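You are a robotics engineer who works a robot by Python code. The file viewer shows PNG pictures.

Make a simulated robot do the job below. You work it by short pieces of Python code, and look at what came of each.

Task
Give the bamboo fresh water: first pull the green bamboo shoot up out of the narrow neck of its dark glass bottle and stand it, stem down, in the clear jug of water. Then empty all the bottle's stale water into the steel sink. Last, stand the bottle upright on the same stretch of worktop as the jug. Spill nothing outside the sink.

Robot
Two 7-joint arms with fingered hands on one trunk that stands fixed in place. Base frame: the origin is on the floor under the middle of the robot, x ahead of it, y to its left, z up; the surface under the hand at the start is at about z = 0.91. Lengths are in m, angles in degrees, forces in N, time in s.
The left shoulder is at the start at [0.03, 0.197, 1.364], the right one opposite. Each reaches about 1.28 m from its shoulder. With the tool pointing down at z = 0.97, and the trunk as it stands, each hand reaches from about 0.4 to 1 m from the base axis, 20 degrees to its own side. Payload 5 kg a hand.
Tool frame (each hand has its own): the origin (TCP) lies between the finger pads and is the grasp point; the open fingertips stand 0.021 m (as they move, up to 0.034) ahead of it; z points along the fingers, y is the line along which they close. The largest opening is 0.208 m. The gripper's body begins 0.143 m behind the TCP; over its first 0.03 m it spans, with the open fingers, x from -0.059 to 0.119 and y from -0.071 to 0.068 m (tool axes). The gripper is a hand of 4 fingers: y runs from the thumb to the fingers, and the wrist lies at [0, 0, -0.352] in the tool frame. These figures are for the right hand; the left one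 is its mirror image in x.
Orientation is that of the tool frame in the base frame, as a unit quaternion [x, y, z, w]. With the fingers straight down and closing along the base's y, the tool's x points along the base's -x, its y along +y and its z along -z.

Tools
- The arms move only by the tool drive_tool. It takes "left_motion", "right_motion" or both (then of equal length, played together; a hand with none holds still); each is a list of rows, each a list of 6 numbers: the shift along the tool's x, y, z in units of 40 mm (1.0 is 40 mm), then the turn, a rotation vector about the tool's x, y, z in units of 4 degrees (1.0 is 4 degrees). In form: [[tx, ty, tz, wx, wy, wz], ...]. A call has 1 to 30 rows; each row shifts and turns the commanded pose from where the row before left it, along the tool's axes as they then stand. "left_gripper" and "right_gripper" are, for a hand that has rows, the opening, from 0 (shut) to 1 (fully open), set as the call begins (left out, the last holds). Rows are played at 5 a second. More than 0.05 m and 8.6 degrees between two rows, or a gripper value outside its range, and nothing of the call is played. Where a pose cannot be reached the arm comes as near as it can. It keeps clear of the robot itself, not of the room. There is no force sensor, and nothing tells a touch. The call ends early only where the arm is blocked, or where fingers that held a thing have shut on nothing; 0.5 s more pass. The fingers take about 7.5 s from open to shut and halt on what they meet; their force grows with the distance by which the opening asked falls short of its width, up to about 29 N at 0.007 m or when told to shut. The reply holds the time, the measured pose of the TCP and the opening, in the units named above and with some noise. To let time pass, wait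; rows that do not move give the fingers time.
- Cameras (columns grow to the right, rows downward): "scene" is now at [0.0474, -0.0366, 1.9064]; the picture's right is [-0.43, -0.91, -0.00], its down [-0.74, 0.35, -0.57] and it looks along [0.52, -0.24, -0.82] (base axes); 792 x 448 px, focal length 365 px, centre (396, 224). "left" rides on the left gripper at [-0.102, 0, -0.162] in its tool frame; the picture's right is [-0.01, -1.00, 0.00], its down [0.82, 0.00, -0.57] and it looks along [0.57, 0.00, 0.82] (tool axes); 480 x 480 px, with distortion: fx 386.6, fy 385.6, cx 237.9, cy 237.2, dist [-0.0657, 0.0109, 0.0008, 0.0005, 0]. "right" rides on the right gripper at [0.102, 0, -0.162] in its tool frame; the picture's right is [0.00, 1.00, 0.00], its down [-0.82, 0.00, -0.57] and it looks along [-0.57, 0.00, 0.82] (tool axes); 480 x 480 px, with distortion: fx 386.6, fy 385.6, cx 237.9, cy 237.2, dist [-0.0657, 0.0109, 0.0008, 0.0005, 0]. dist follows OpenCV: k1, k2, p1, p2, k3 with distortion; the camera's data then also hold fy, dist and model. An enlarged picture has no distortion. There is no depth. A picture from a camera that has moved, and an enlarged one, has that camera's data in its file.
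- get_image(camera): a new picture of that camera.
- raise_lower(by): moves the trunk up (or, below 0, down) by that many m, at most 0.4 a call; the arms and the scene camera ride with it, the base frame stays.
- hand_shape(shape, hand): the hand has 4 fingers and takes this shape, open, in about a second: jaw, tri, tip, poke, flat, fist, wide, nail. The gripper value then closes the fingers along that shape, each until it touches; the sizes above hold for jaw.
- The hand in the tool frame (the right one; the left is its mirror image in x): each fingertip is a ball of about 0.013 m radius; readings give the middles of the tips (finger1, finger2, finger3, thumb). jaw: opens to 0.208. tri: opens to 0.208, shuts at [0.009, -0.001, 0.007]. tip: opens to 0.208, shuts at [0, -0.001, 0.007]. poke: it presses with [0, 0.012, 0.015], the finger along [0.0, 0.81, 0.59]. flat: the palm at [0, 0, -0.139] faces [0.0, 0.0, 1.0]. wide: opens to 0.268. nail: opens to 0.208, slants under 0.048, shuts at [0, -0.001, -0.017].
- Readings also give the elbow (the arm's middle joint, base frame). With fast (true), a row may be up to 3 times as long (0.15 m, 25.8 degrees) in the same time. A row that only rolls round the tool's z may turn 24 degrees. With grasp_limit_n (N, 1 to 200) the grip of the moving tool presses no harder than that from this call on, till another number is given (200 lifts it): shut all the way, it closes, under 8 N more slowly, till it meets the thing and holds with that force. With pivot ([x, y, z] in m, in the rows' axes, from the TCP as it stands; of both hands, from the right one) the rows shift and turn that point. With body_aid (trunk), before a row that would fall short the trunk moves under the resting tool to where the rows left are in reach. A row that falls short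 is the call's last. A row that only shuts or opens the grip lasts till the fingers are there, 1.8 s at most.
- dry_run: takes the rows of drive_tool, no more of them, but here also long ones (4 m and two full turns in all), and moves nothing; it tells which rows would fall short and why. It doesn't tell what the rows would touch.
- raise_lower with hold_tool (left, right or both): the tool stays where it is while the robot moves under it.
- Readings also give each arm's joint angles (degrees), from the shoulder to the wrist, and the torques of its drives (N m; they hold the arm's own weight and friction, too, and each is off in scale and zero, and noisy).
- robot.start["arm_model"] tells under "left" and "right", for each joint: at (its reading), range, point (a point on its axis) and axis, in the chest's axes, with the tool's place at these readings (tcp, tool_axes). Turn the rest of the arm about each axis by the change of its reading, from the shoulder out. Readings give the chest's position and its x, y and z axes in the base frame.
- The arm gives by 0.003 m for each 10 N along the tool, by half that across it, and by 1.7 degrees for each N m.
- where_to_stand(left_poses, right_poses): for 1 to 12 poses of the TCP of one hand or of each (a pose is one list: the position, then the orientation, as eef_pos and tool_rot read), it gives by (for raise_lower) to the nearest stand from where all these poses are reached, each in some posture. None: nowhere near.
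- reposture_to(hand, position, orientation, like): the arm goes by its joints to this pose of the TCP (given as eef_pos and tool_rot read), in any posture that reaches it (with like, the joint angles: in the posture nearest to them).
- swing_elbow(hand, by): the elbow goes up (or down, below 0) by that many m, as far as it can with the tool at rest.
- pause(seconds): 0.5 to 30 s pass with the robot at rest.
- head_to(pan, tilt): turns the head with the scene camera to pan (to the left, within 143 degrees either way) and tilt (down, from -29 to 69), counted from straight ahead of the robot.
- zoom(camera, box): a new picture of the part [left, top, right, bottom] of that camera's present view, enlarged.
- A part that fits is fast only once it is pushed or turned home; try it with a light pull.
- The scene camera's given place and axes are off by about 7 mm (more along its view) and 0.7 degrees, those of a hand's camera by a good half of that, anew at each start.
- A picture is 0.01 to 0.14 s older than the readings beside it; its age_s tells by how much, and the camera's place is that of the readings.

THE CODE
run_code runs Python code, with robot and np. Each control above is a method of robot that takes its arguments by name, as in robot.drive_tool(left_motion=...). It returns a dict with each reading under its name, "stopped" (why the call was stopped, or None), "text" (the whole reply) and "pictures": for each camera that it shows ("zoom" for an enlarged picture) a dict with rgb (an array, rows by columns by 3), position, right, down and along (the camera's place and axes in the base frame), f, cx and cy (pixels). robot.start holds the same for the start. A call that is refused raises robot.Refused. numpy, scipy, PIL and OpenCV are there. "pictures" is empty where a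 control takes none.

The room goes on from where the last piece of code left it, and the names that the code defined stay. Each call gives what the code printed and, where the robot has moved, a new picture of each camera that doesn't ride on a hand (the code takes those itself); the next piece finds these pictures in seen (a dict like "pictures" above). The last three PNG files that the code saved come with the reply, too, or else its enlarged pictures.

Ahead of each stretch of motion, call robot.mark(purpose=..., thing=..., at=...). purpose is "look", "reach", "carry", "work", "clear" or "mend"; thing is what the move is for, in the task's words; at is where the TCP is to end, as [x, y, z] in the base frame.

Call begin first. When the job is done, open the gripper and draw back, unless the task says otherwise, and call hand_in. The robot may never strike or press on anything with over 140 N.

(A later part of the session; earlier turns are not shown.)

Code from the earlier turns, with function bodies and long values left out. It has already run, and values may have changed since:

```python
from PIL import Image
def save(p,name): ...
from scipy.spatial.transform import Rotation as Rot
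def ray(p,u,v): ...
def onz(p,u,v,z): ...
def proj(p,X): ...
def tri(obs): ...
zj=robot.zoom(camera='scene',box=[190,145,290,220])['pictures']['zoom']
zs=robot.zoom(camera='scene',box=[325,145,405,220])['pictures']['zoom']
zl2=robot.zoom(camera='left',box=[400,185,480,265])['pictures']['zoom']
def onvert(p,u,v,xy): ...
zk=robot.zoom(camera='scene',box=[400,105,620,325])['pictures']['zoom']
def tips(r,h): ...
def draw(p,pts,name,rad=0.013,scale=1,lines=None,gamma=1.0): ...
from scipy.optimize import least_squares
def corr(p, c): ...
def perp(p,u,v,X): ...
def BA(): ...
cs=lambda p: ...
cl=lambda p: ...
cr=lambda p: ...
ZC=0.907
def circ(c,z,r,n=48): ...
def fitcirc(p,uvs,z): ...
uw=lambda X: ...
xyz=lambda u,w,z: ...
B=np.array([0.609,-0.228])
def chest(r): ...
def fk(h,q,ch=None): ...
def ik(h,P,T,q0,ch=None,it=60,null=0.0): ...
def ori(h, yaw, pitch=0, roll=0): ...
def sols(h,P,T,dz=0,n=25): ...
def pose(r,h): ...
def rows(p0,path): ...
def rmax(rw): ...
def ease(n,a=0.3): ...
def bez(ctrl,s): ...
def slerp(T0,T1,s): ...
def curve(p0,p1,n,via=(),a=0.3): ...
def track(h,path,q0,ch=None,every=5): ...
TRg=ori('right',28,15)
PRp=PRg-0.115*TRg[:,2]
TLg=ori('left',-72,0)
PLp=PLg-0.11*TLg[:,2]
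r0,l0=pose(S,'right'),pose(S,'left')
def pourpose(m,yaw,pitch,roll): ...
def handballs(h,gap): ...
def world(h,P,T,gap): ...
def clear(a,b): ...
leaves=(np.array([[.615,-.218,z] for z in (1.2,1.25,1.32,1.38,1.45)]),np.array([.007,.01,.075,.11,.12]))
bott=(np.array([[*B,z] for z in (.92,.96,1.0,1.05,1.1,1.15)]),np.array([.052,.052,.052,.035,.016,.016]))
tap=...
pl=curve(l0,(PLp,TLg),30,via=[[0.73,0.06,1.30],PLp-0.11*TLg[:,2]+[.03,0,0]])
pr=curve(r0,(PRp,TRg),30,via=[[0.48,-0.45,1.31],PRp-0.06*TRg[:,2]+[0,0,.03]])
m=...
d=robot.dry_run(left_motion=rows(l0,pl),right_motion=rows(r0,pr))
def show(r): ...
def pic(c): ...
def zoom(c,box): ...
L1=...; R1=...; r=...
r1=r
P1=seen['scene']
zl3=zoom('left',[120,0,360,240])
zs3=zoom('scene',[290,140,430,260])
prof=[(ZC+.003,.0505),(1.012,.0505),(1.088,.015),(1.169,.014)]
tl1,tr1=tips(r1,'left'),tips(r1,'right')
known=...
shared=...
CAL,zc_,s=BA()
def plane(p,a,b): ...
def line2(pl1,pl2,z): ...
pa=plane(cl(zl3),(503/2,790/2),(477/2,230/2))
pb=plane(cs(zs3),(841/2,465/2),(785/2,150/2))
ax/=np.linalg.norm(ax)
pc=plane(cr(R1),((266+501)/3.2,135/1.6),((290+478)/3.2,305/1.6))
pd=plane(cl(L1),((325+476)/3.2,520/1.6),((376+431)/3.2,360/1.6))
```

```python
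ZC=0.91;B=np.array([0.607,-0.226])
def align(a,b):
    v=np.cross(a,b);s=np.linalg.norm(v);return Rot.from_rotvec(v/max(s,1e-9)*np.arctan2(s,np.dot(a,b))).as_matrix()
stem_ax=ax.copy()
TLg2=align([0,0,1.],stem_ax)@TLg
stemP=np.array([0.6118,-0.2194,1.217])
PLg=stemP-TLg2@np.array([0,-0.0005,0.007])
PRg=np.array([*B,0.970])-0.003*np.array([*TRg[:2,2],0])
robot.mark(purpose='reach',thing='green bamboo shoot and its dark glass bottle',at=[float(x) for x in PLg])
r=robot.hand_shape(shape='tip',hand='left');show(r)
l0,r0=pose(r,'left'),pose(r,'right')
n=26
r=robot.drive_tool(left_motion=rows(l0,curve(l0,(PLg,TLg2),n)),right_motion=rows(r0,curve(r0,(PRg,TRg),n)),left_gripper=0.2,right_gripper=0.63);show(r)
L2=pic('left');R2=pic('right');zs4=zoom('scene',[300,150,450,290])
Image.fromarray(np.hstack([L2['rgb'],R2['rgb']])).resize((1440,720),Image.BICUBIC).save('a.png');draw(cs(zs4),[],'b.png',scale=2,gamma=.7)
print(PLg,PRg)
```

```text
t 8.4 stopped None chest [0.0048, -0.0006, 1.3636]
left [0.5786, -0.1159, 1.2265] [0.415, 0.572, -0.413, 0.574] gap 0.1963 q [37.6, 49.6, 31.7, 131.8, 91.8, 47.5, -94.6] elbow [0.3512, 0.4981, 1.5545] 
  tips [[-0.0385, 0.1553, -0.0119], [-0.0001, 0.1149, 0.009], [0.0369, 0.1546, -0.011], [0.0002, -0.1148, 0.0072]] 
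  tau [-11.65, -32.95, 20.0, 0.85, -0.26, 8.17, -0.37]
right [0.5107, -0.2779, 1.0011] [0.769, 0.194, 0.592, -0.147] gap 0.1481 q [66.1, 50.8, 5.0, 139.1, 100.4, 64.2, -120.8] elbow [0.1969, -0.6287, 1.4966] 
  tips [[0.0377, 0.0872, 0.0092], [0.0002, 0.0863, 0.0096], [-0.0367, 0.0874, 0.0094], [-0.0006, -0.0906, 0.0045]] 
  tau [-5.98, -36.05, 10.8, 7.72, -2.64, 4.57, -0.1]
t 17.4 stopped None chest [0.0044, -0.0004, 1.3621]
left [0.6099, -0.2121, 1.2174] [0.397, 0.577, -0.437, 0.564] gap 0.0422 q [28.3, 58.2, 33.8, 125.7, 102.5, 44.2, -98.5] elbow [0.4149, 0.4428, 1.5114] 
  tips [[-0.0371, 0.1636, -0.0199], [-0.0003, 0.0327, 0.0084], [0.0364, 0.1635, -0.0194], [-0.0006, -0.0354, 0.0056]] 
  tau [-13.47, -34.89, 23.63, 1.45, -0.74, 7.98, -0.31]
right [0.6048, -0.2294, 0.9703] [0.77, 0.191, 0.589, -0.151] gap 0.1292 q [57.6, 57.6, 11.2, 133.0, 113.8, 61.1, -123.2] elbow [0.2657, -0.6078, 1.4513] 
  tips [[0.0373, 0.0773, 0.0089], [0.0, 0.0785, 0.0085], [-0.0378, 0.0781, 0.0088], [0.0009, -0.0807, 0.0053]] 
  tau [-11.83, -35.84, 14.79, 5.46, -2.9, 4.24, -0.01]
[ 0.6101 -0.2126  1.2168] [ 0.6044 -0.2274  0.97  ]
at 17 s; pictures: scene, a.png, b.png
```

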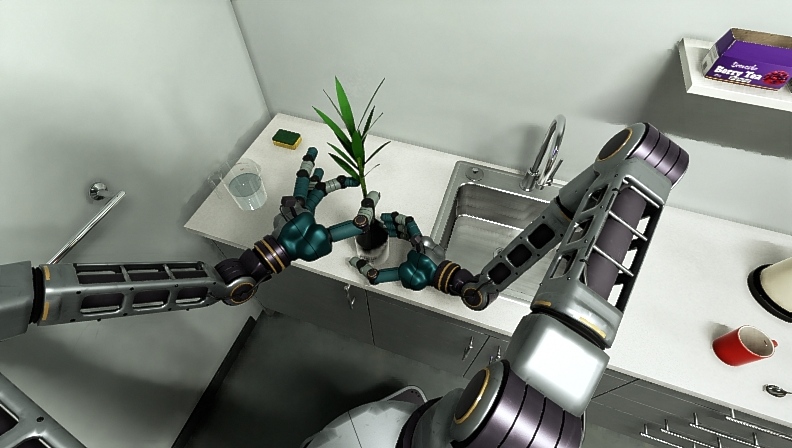

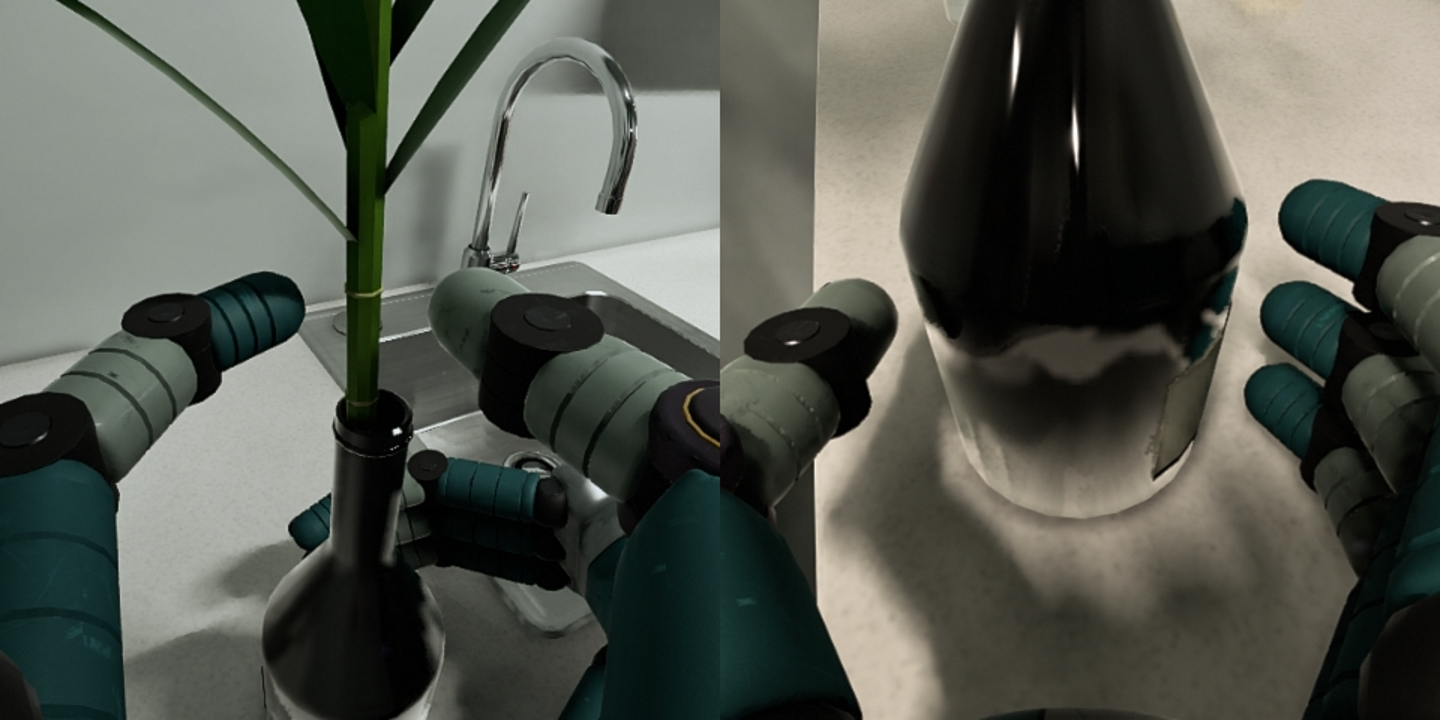

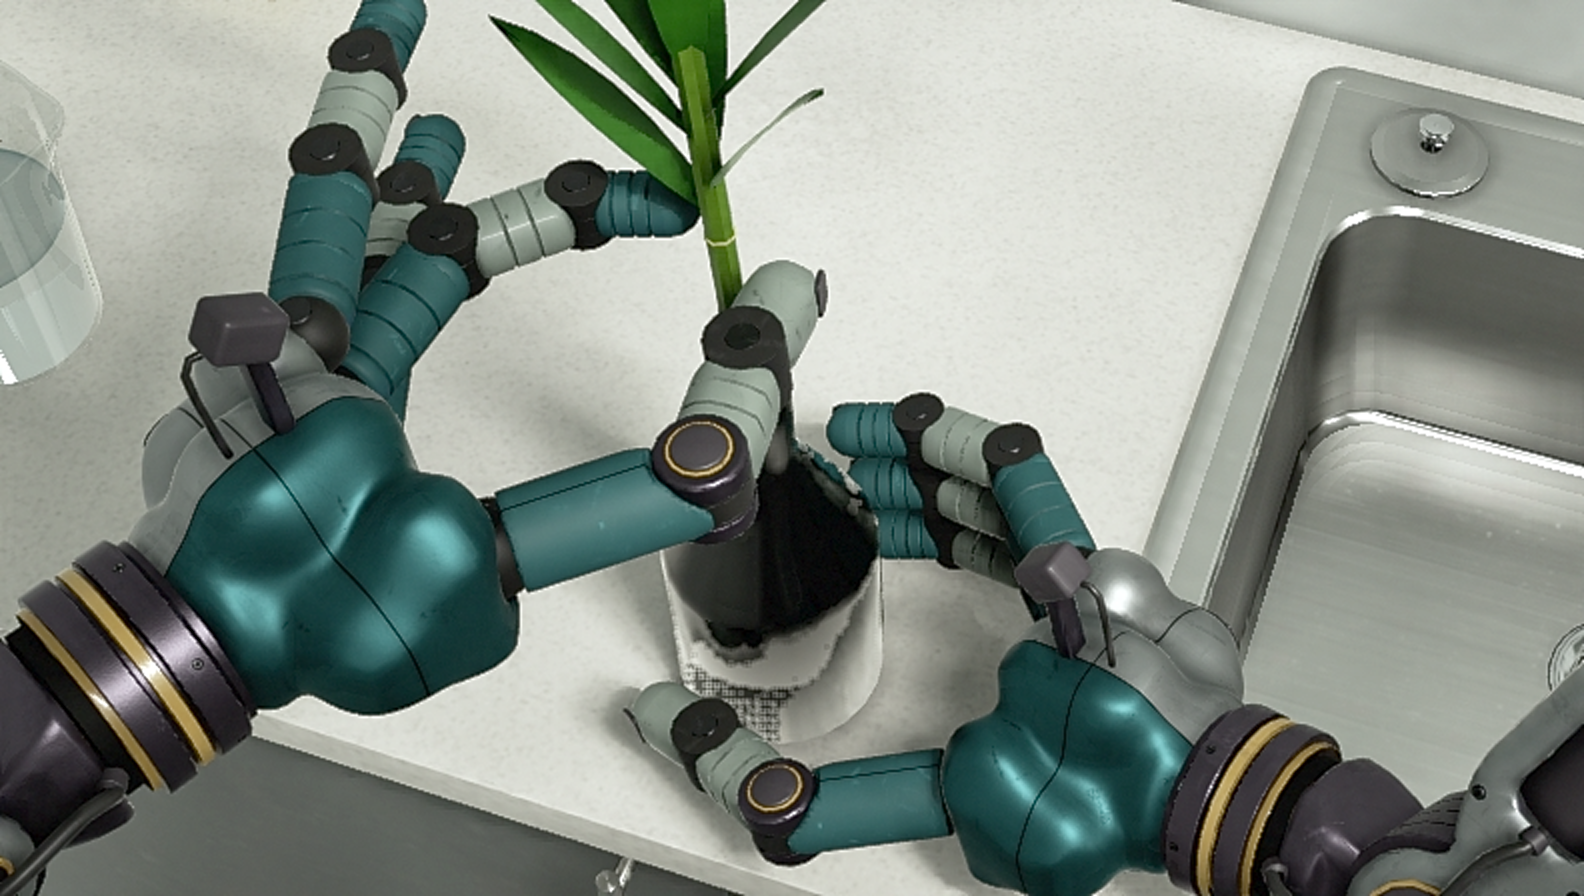

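```python
Z=[0.0]*6
robot.mark(purpose='reach',thing='dark glass bottle',at=[float(x) for x in PRg])
r=robot.drive_tool(right_motion=[Z],right_gripper=0.0);show(r)
robot.mark(purpose='reach',thing='green bamboo shoot',at=[float(x) for x in PLg])
r=robot.drive_tool(left_motion=[Z],left_gripper=0.0,grasp_limit_n=15);show(r)
r3=r
L3=pic('left');R3=pic('right');zs5=zoom('scene',[300,150,450,290])
def both(a,b,name='a.png'): Image.fromarray(np.hstack([a['rgb'],b['rgb']])).resize((1440,720),Image.BICUBIC).save(name)
both(L3,R3);draw(cs(zs5),[],'b.png',scale=2,gamma=.7)
```

```text
t 20.6 stopped None chest [0.004, -0.0003, 1.3621]
left [0.6089, -0.2138, 1.2184] [0.398, 0.577, -0.436, 0.565] gap 0.0422 q [28.2, 58.1, 33.8, 125.9, 102.7, 44.2, -98.8] elbow [0.413, 0.4412, 1.5096] 
  tips [[-0.0371, 0.1636, -0.0199], [-0.0003, 0.0327, 0.0084], [0.0364, 0.1635, -0.0194], [-0.0006, -0.0354, 0.0056]] 
  tau [-13.03, -34.27, 22.93, 0.88, -0.7, 7.96, -0.39]
right [0.6056, -0.2293, 0.9703] [0.771, 0.191, 0.588, -0.15] gap 0.0918 q [57.5, 57.5, 11.2, 132.9, 113.9, 60.9, -123.1] elbow [0.267, -0.603, 1.4472] 
  tips [[0.0374, 0.0536, 0.0077], [-0.0001, 0.0574, 0.0077], [-0.0362, 0.0561, 0.0086], [-0.0003, -0.0643, 0.0053]] 
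  tau [-7.9, -40.42, 12.28, 4.88, -2.09, 4.75, 0.32]
t 23.1 stopped None chest [0.0041, -0.0003, 1.3621]
left [0.609, -0.2139, 1.2183] [0.398, 0.577, -0.436, 0.565] gap 0.0115 q [28.2, 58.1, 33.8, 125.8, 102.6, 44.2, -98.7] elbow [0.413, 0.4412, 1.5096] 
  tips [[-0.0369, 0.1447, -0.0066], [-0.0006, 0.0147, 0.0074], [0.037, 0.1449, -0.0055], [0.0002, -0.019, 0.0044]] 
  tau [-13.15, -33.8, 23.21, 0.78, -0.65, 8.07, -0.36]
right [0.6057, -0.2294, 0.9704] [0.771, 0.192, 0.588, -0.151] gap 0.0918 q [57.5, 57.5, 11.2, 132.9, 113.8, 60.9, -123.0] elbow [0.267, -0.603, 1.4472] 
  tips [[0.0374, 0.0536, 0.0077], [-0.0001, 0.0574, 0.0077], [-0.0362, 0.0561, 0.0086], [-0.0003, -0.0643, 0.0053]] 
  tau [-8.72, -39.26, 14.03, 3.34, -2.02, 5.38, -0.02]
at 23 s; pictures: scene, a.png, b.png
```

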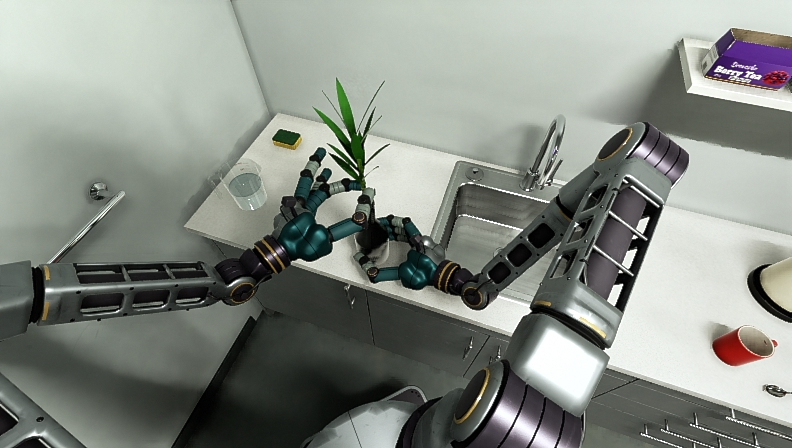

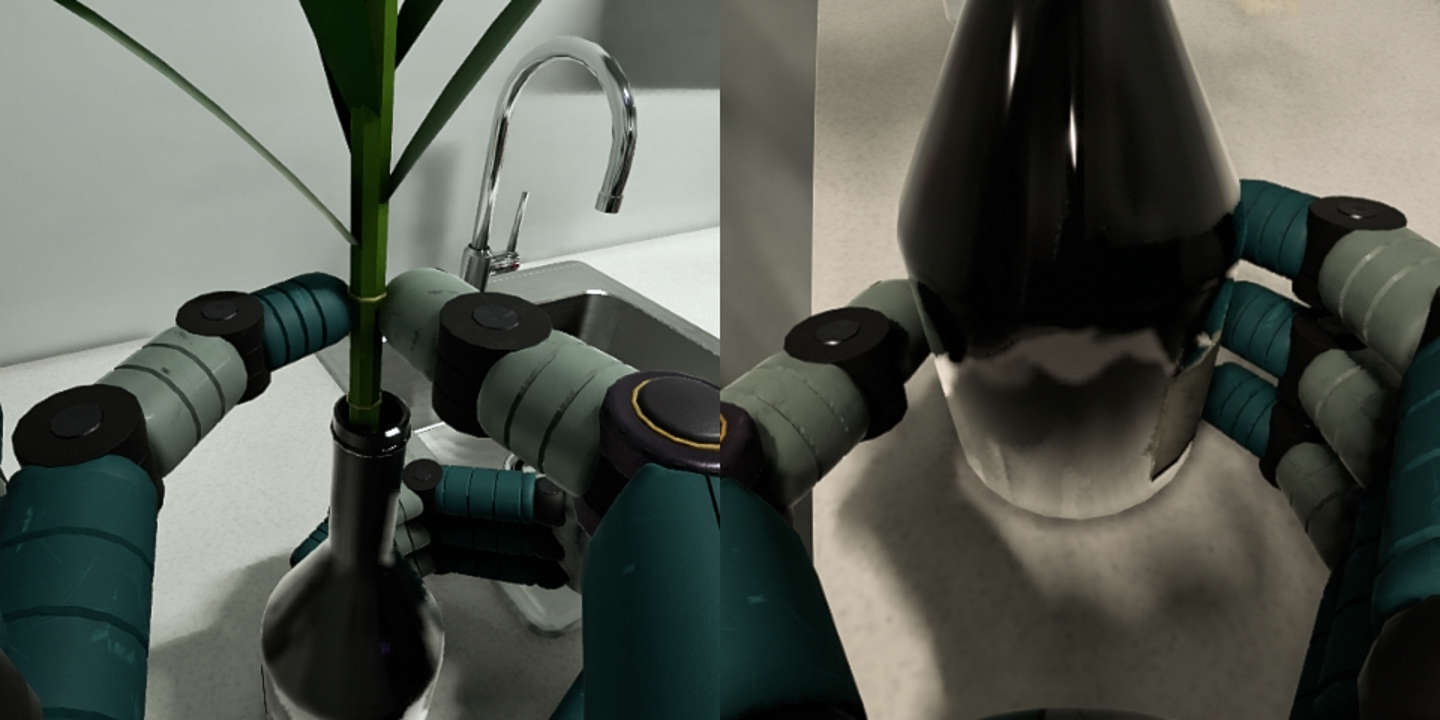

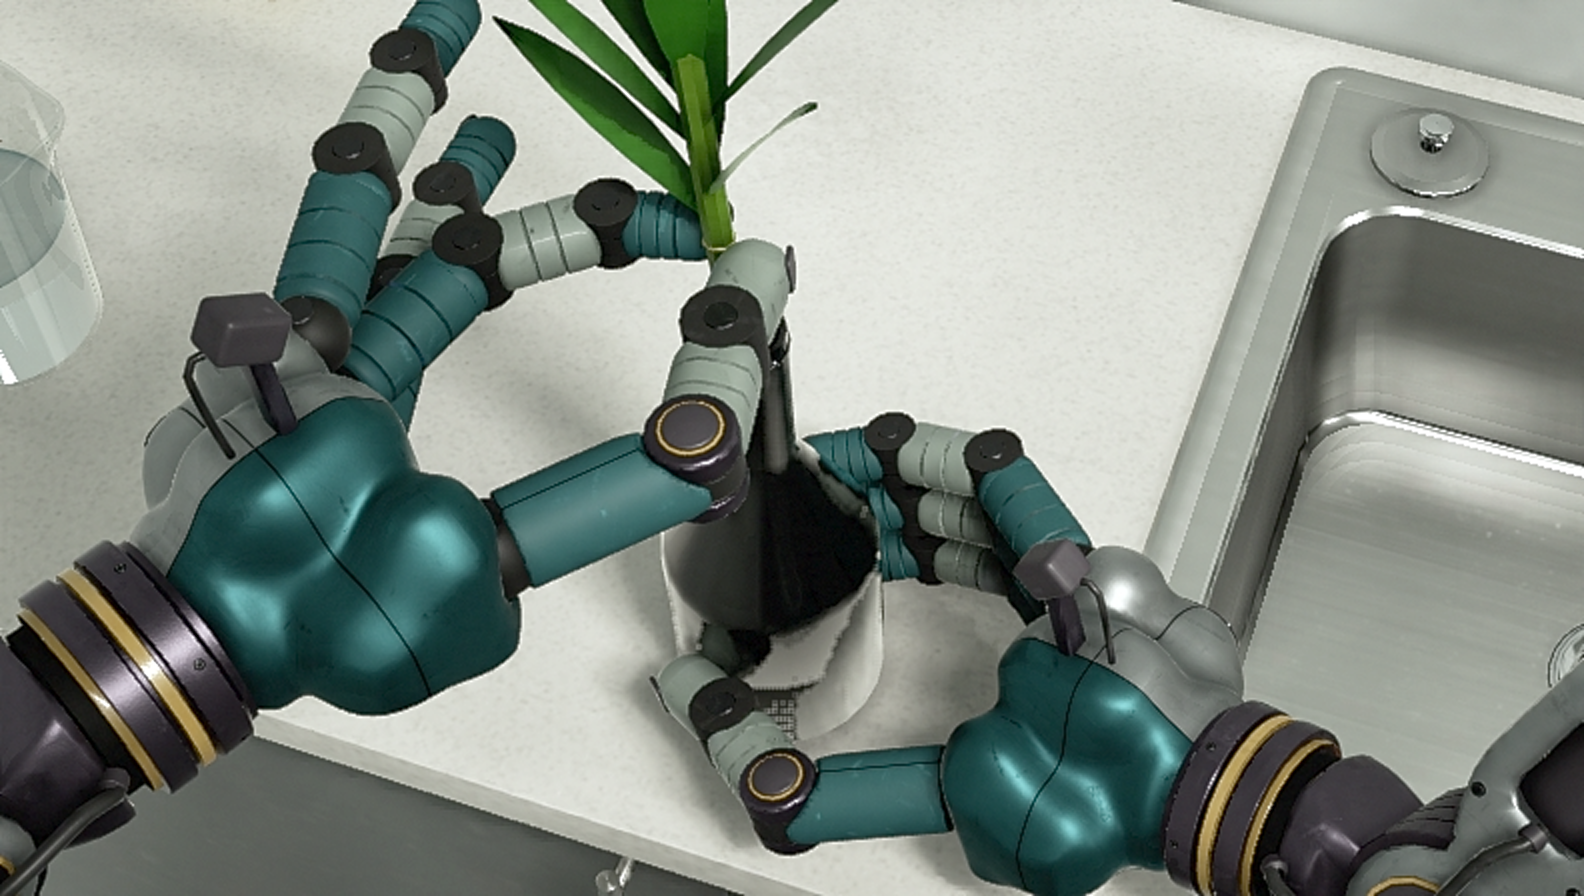

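```python
l0=pose(r,'left');pin_t=np.array([0,-0.001,0.006])
pin0=l0[0]+l0[1]@pin_t;foot0=np.array([0.5994,-0.2298,0.915]);a0=pin0-foot0;Ls=np.linalg.norm(a0);a0/=Ls
print(pin0,a0,Ls)
ax_t=l0[1].T@a0
Tup=align(a0,[0,0,1.])@l0[1]
N0=pin0-a0*(pin0[2]-1.13)/a0[2];N1=np.array([0.6068,-0.2252,1.13])
path=[]
for s in ease(20,0.35):
    k=min(1,s/0.35);T=slerp(l0[1],Tup,k);a=T@ax_t;N=N0+(N1-N0)*k
    pin=N+a*(pin0[2]+0.305*s-1.13)/a[2];path.append((pin-T@pin_t,T))
print(rmax(rows(l0,path)),robot.dry_run(left_motion=rows(l0,path))['text'][:30])
robot.mark(purpose='work',thing='green bamboo shoot',at=[float(x) for x in path[-1][0]])
r=robot.drive_tool(left_motion=rows(l0,path));show(r);r4=r
L4=pic('left');R4=pic('right');zs6=zoom('scene',[250,60,490,280])
both(L4,R4);draw(cs(zs6),[],'b.png',scale=2,gamma=.8)
```

```text
[ 0.6099 -0.2199  1.2185] [0.0345 0.0325 0.9989] 0.30380283166332656
(np.float64(0.0205), np.float64(0.52)) every row is in reach
left fin
t 27.6 stopped None chest [0.0031, -0.0012, 1.3624]
left [0.6055, -0.2184, 1.5217] [0.414, 0.573, -0.419, 0.57] gap 0.0112 q [30.6, 25.2, 54.4, 125.9, 102.8, 35.5, -64.5] elbow [0.2424, 0.4223, 1.731] 
  tips [[-0.0371, 0.1248, 0.0065], [0.0, 0.0158, 0.0067], [0.0373, 0.1248, 0.0059], [0.0002, -0.019, 0.0044]] 
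  tau [-11.25, -26.85, 19.37, -14.68, 1.08, 7.82, -0.32]
right [0.6061, -0.2297, 0.9703] [0.771, 0.191, 0.588, -0.15] gap 0.0918 q [57.5, 57.4, 11.3, 132.9, 113.9, 60.9, -122.9] elbow [0.267, -0.603, 1.4472] 
  tips [[0.0374, 0.0536, 0.0077], [-0.0001, 0.0574, 0.0077], [-0.0362, 0.0561, 0.0086], [-0.0003, -0.0643, 0.0053]] 
  tau [-10.34, -38.49, 13.0, 3.96, -2.66, 4.83, 0.14]
at 28 s; pictures: scene, a.png, b.png
```

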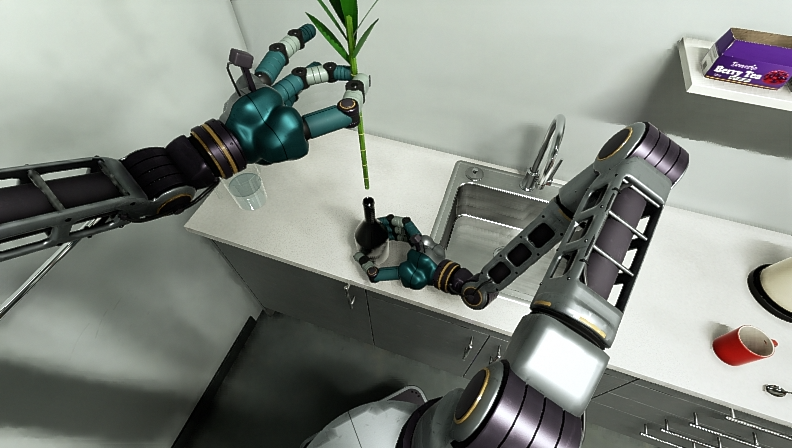

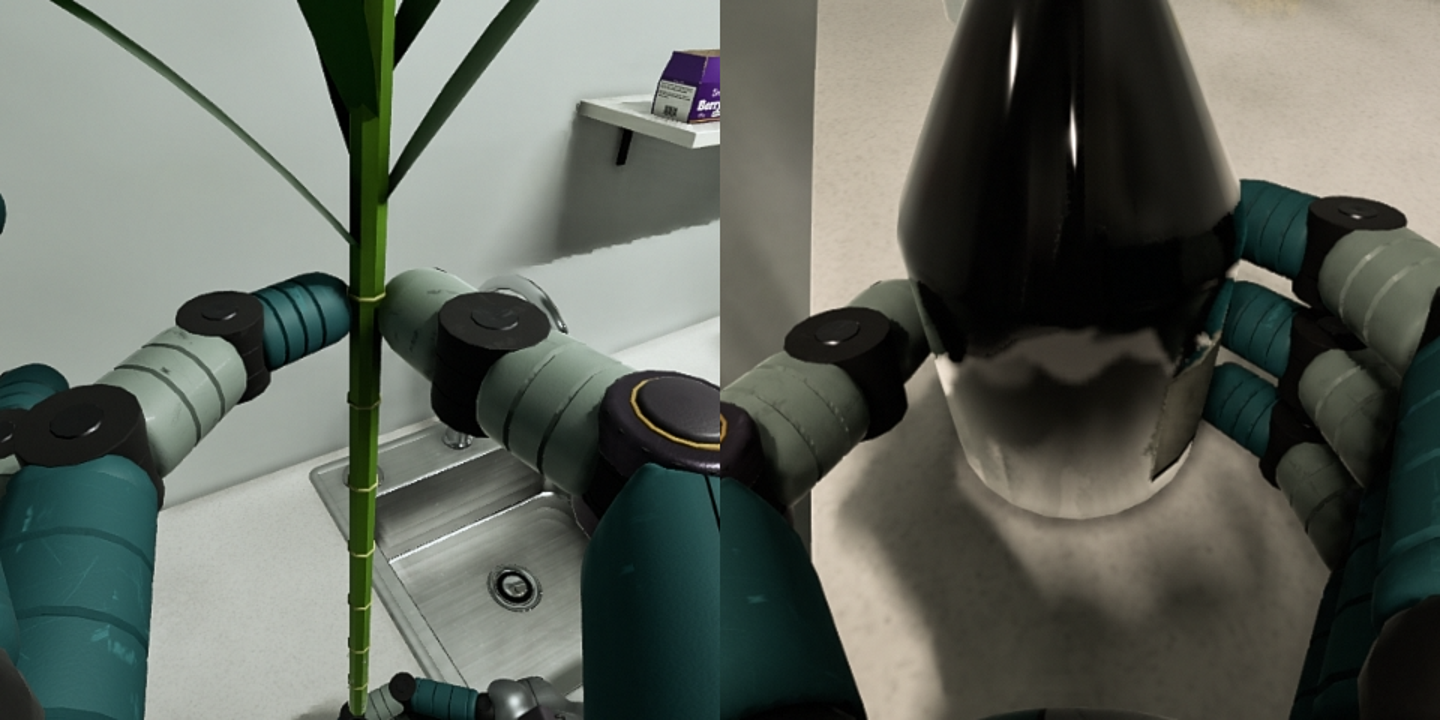

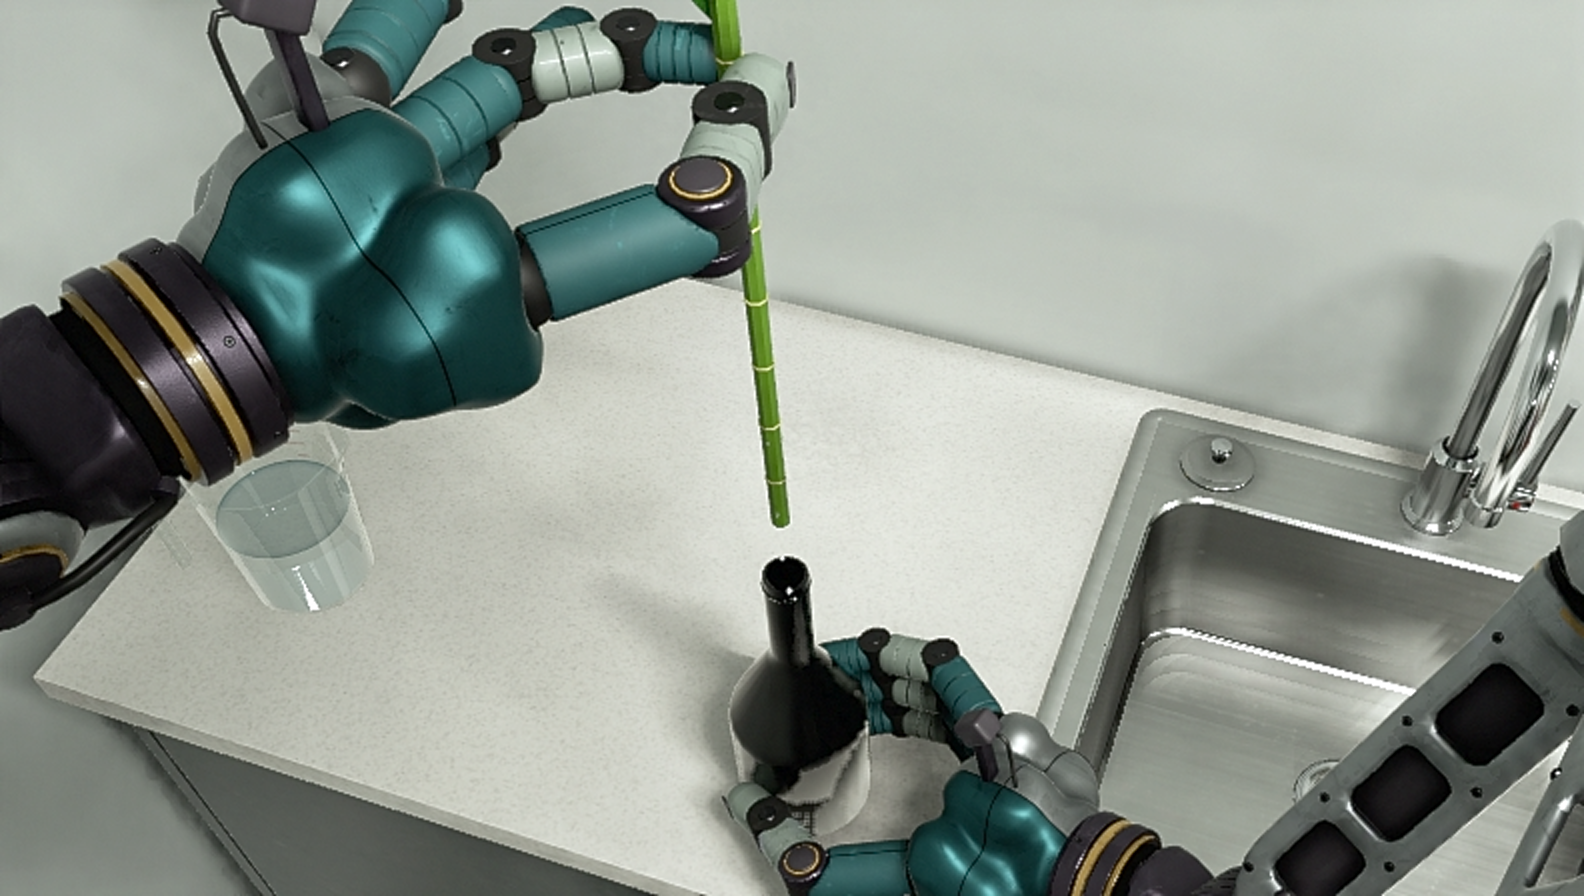

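```python
foot,e=tri([(cs(zs6),781/2,520/2),(cl(L4),358/1.5,711/1.5)]);print('foot',foot,e)
l0=pose(r,'left');foot_t=l0[1].T@(foot-l0[0]);ax_t=pin_t-foot_t;print(foot_t,np.linalg.norm(ax_t));ax_t/=np.linalg.norm(ax_t)
jb=fitcirc(cs(zj),[(397,377),(420,390),(455,394),(500,383),(535,358),(555,325)],ZC)[0];print('jug',jb);J=jb[:2]
print('wall corner',uw(onz(cs(P1),271,117,.91)),[uw(onz(cs(P1),233,10,z)) for z in (1.3,1.4,1.5)])
def stempose(f,yaw,tilt,az):
    a=np.array([np.sin(np.radians(tilt))*np.cos(np.radians(az)),np.sin(np.radians(tilt))*np.sin(np.radians(az)),np.cos(np.radians(tilt))])
    T=ori('left',yaw);T=align(T@ax_t,a)@T
    return np.array(f)-T@foot_t,T
goal=stempose([*J,1.085],-28,6,-75)
mid=(l0[0]+goal[0])/2;mid[2]=l0[0][2]+.005
path=curve(l0,goal,20,via=[mid],a=.4)
d=robot.dry_run(left_motion=rows(l0,path))['text'];print(rmax(rows(l0,path)),d,goal[0])
if d.startswith('every row') and abs(np.linalg.norm(pin_t-foot_t)-.304)<.015:
    robot.mark(purpose='carry',thing='green bamboo shoot',at=[float(x) for x in goal[0]])
    r=robot.drive_tool(left_motion=rows(l0,path));show(r);r5=r
    L5=pic('left');zs7=zoom('scene',[190,140,300,220]);zl5=zoom('left',[140,280,340,480])
    ls=[circ(J,ZC,.05),circ(J,1.053,.06)]
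    draw(cl(zl5),[],'a.png',scale=2,lines=ls);draw(cs(zs7),[],'b.png',scale=2,lines=ls)
```

```text
foot [ 0.6048 -0.2249  1.2253] [0.0012791706554381628, 0.0012791706554381736]
[ 0.2964 -0.0002  0.0058] 0.2963836950894731
jug [0.9916 0.0682 0.0502]
wall corner [-0.0222  0.5962  0.91  ] [array([-0.085 ,  0.6611,  1.3   ]), array([0.0755, 0.4825, 1.4   ]), array([0.2361, 0.3039, 1.5   ])]
(np.float64(0.0355), np.float64(3.14)) every row is in reach
left fingertips at the last pose, as now bent (base frame): [[1.06, 0.147, 1.425], [1.009, 0.055, 1.38], [1.058, 0.155, 1.351], [0.991, 0.025, 1.378]] [0.9948 0.042  1.3803]
t 32.0 stopped None chest [0.0049, -0.0014, 1.3628]
left [0.9953, 0.043, 1.3797] [0.201, 0.703, -0.138, 0.668] gap 0.0112 q [18.3, 40.5, 25.4, 101.4, 146.1, 34.0, -105.4] elbow [0.3571, 0.3963, 1.6515] 
  tips [[-0.0371, 0.1248, 0.0065], [0.0, 0.0158, 0.0067], [0.0373, 0.1248, 0.0059], [0.0002, -0.019, 0.0044]] 
  tau [-16.39, -45.84, 20.22, -14.63, -0.6, 8.43, -0.39]
right [0.6061, -0.2297, 0.9704] [0.771, 0.191, 0.588, -0.15] gap 0.0918 q [57.5, 57.5, 11.2, 132.9, 113.8, 61.0, -123.0] elbow [0.264, -0.6082, 1.4494] 
  tips [[0.0374, 0.0536, 0.0077], [-0.0001, 0.0574, 0.0077], [-0.0362, 0.0561, 0.0086], [-0.0003, -0.0643, 0.0053]] 
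  tau [-9.3, -38.86, 14.22, 6.8, -2.55, 4.86, -0.06]
at 32 s; pictures: scene, a.png, b.png
```

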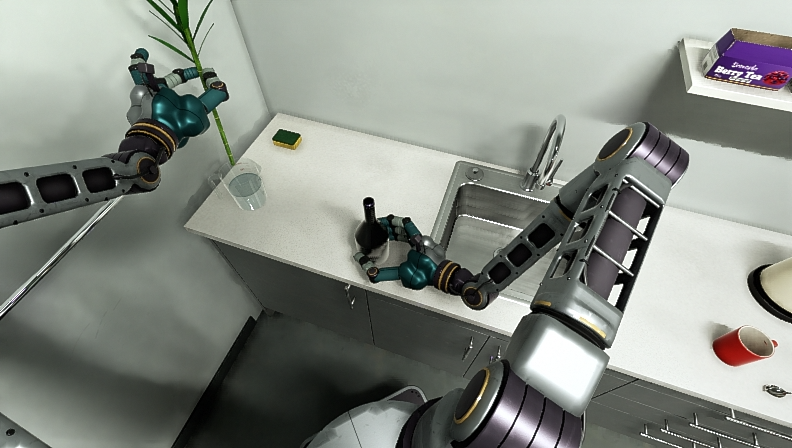

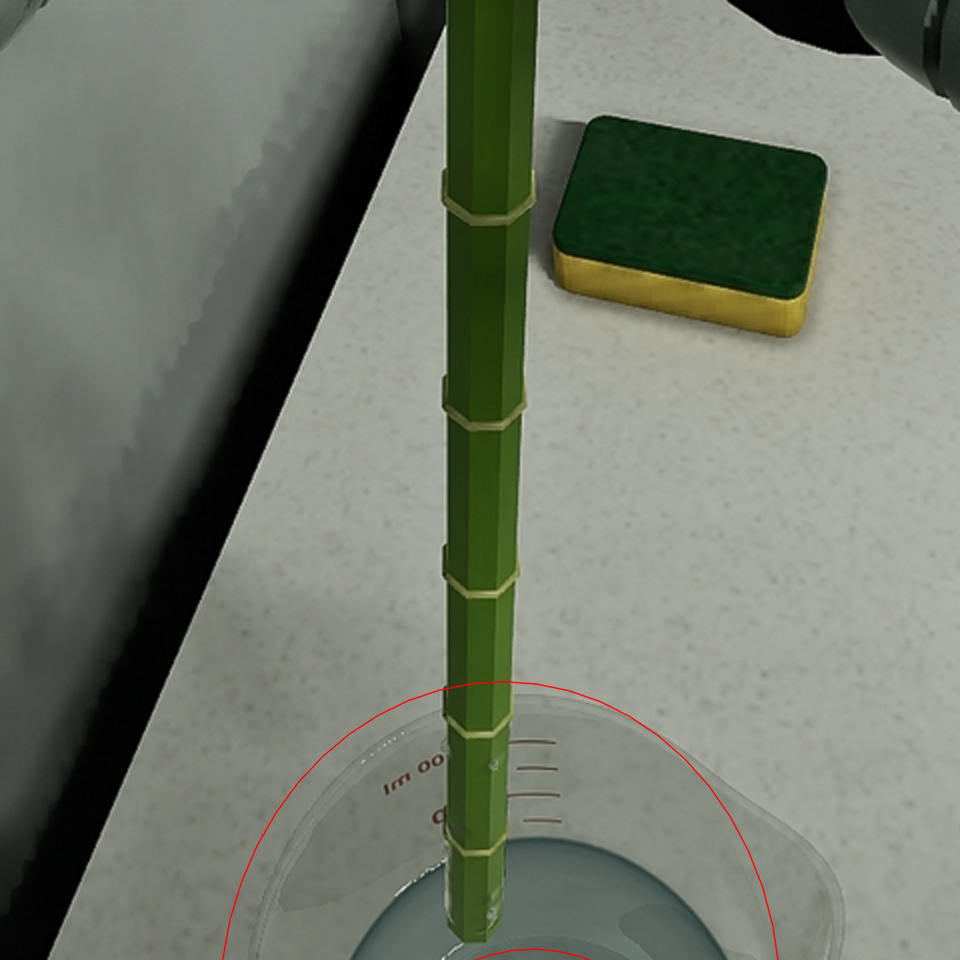

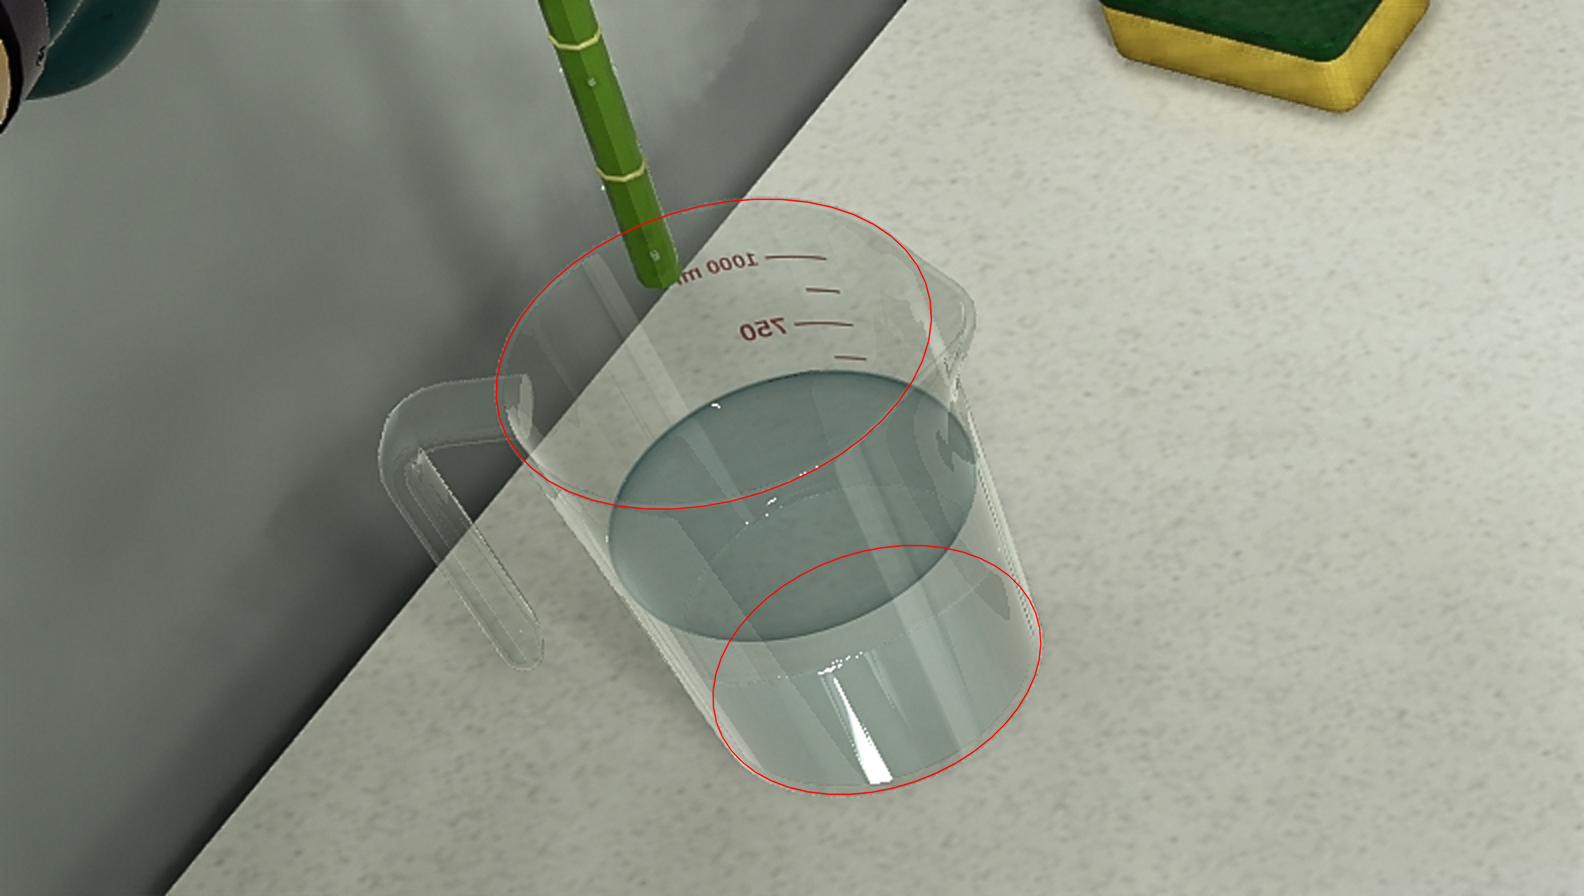

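```python
l0=pose(r,'left');print('foot by hand',l0[0]+l0[1]@foot_t, proj(cs(zs7),l0[0]+l0[1]@foot_t)*2,proj(cl(zl5),l0[0]+l0[1]@foot_t)*2)
new=[[('s',zs7,658/2,272/2),('l',zl5,473/2,915/2)],[('s',zs7,620/2,165/2),('l',zl5,476/2,829/2)],[('s',zs7,826/2,259/2),('l',zl5,556/2,742/2)],[('s',zs7,853/2,325/2),('l',zl5,560/2,796/2)],[('s',zs7,973/2,310/2),('l',zl5,843/2,905/2)]]
for ob in new: 
    X,e=tri([(corr(p,CAL[k]),u,v) for k,p,u,v in ob]);print(X,np.array(e))
rimS=np.array([(497,385),(520,310),(590,248),(680,208),(770,198),(850,212),(540,470),(620,505),(700,507),(800,478),(880,425)])/2
rimL=np.array([(248,950),(262,875),(310,793),(380,735),(440,706),(540,694),(620,713),(680,750)])/2
def rimres(x):
    return np.r_[[np.linalg.norm(onz(cs(zs7),u,v,x[2])[:2]-x[:2])-x[3] for u,v in rimS],[np.linalg.norm(onz(cl(zl5),u,v,x[2])[:2]-x[:2])-x[3] for u,v in rimL]]
s=least_squares(rimres,[*J,1.053,.06]);print('rim',s.x,s.fun)
for z in (1.04,1.05,1.06): print(z,fitcirc(cl(zl5),rimL,z),fitcirc(cs(zs7),rimS,z))
zs8=zoom('scene',[120,30,260,125]);draw(cs(zs8),tips(r,'left'),'a.png',scale=1.5,gamma=.7)
```

```text
foot by hand [0.9924 0.0693 1.0844] [670.1359 269.6197] [480.2973 905.8865]
[0.9909 0.0719 1.0863] [0.0003 0.0003]
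[0.9902 0.0681 1.1257] [0.0001 0.0001]
[1.0306 0.0323 1.0381] [0.0007 0.0007]
[1.0291 0.0333 1.0121] [0.0005 0.0005]
[ 0.9623 -0.0011  1.0637] [0.001 0.001]
rim [0.9841 0.0669 1.06   0.0599] [-0.0004  0.0012  0.0005  0.0004 -0.0007 -0.0006 -0.0009 -0.0001  0.0004
  0.0003  0.0005 -0.0016  0.0004  0.0009  0.      0.     -0.0001  0.
 -0.0003]
1.04 (array([0.9922, 0.0645, 0.0611]), np.float64(0.000924797335249368)) (array([1.0063, 0.0694, 0.0613]), np.float64(0.0011788524791239846))
1.05 (array([0.9891, 0.0655, 0.0597]), np.float64(0.0009041919287965244)) (array([0.9952, 0.0682, 0.0606]), np.float64(0.0011652093897250929))
1.06 (array([0.986 , 0.0665, 0.0584]), np.float64(0.0008835865216845831)) (array([0.9841, 0.067 , 0.0599]), np.float64(0.001151566300716493))
at 32 s; pictures: a.png
```

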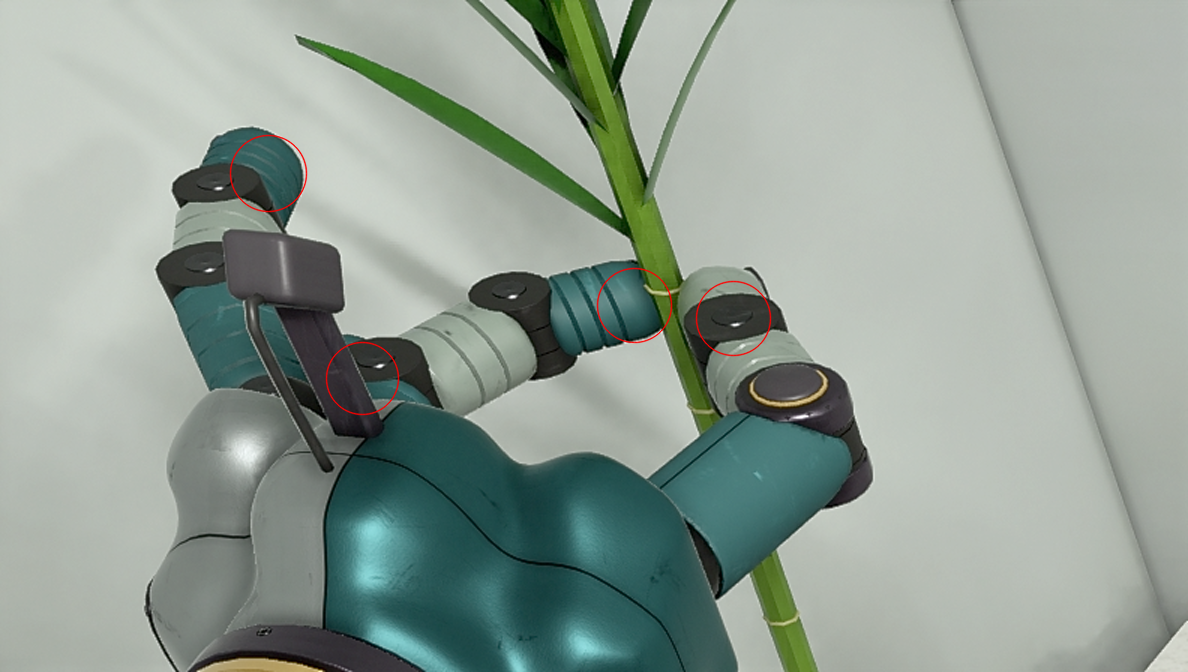

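```python
J=np.array([0.985,0.0667])
foot_t=l0[1].T@(np.array([0.9909,0.0719,1.0855])-l0[0]);ax_t=pin_t-foot_t;ax_t/=np.linalg.norm(ax_t)
az=-55;dv=np.array([np.cos(np.radians(az)),np.sin(np.radians(az))])
f0=l0[0]+l0[1]@foot_t;f1=np.array([*(J-0.010*dv),0.9195])
goal=stempose(f1,-30,22.5,az)
path=[]
for s in ease(18,.45):
    T=slerp(l0[1],goal[1],s);f=f0+(f1-f0)*s;path.append((f-T@foot_t,T));a=T@ax_t
    print('%.3f'%np.linalg.norm((f+a*(1.06-f[2])/a[2])[:2]-J),end=' ')
d=robot.dry_run(left_motion=rows(l0,path))['text'];print(rmax(rows(l0,path)),d,goal[0])
if d.startswith('every row'):
    robot.mark(purpose='carry',thing='green bamboo shoot',at=[float(x) for x in goal[0]])
    r=robot.drive_tool(left_motion=rows(l0,path));show(r);r6=r
    L6=pic('left');zs9=zoom('scene',[170,90,330,220])
    draw(cl(L6),[],'a.png',scale=2,gamma=.8);draw(cs(zs9),[f1],'b.png',scale=2,rad=.006)
```

```text
0.009 0.009 0.008 0.008 0.006 0.005 0.005 0.007 0.010 0.014 0.019 0.025 0.031 0.036 0.041 0.045 0.047 0.048 (np.float64(0.0165), np.float64(1.37)) every row is in reach
left fingertips at the last pose, as now bent (base frame): [[1.116, 0.078, 1.246], [1.053, -0.003, 1.195], [1.1, 0.101, 1.177], [1.033, -0.031, 1.19]] [ 1.0397 -0.0143  1.1948]
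t 36.0 stopped None chest [0.0063, -0.0015, 1.3624]
left [1.0386, -0.0124, 1.1925] [0.262, 0.775, -0.095, 0.566] gap 0.0112 q [7.6, 53.4, 15.2, 89.4, 152.7, 22.4, -113.3] elbow [0.4365, 0.3256, 1.5856] 
  tips [[-0.0371, 0.1248, 0.0065], [0.0, 0.0158, 0.0067], [0.0373, 0.1248, 0.0059], [0.0002, -0.019, 0.0044]] 
  tau [-18.04, -51.31, 18.25, -14.98, -0.47, 7.68, -0.31]
right [0.6061, -0.2297, 0.9704] [0.771, 0.191, 0.588, -0.15] gap 0.0918 q [57.5, 57.4, 11.2, 133.0, 113.8, 61.0, -123.0] elbow [0.264, -0.6082, 1.4494] 
  tips [[0.0374, 0.0536, 0.0077], [-0.0001, 0.0574, 0.0077], [-0.0362, 0.0561, 0.0086], [-0.0003, -0.0643, 0.0053]] 
  tau [-8.82, -39.08, 15.11, 4.52, -2.74, 4.94, 0.1]
at 36 s; pictures: scene, a.png, b.png
```

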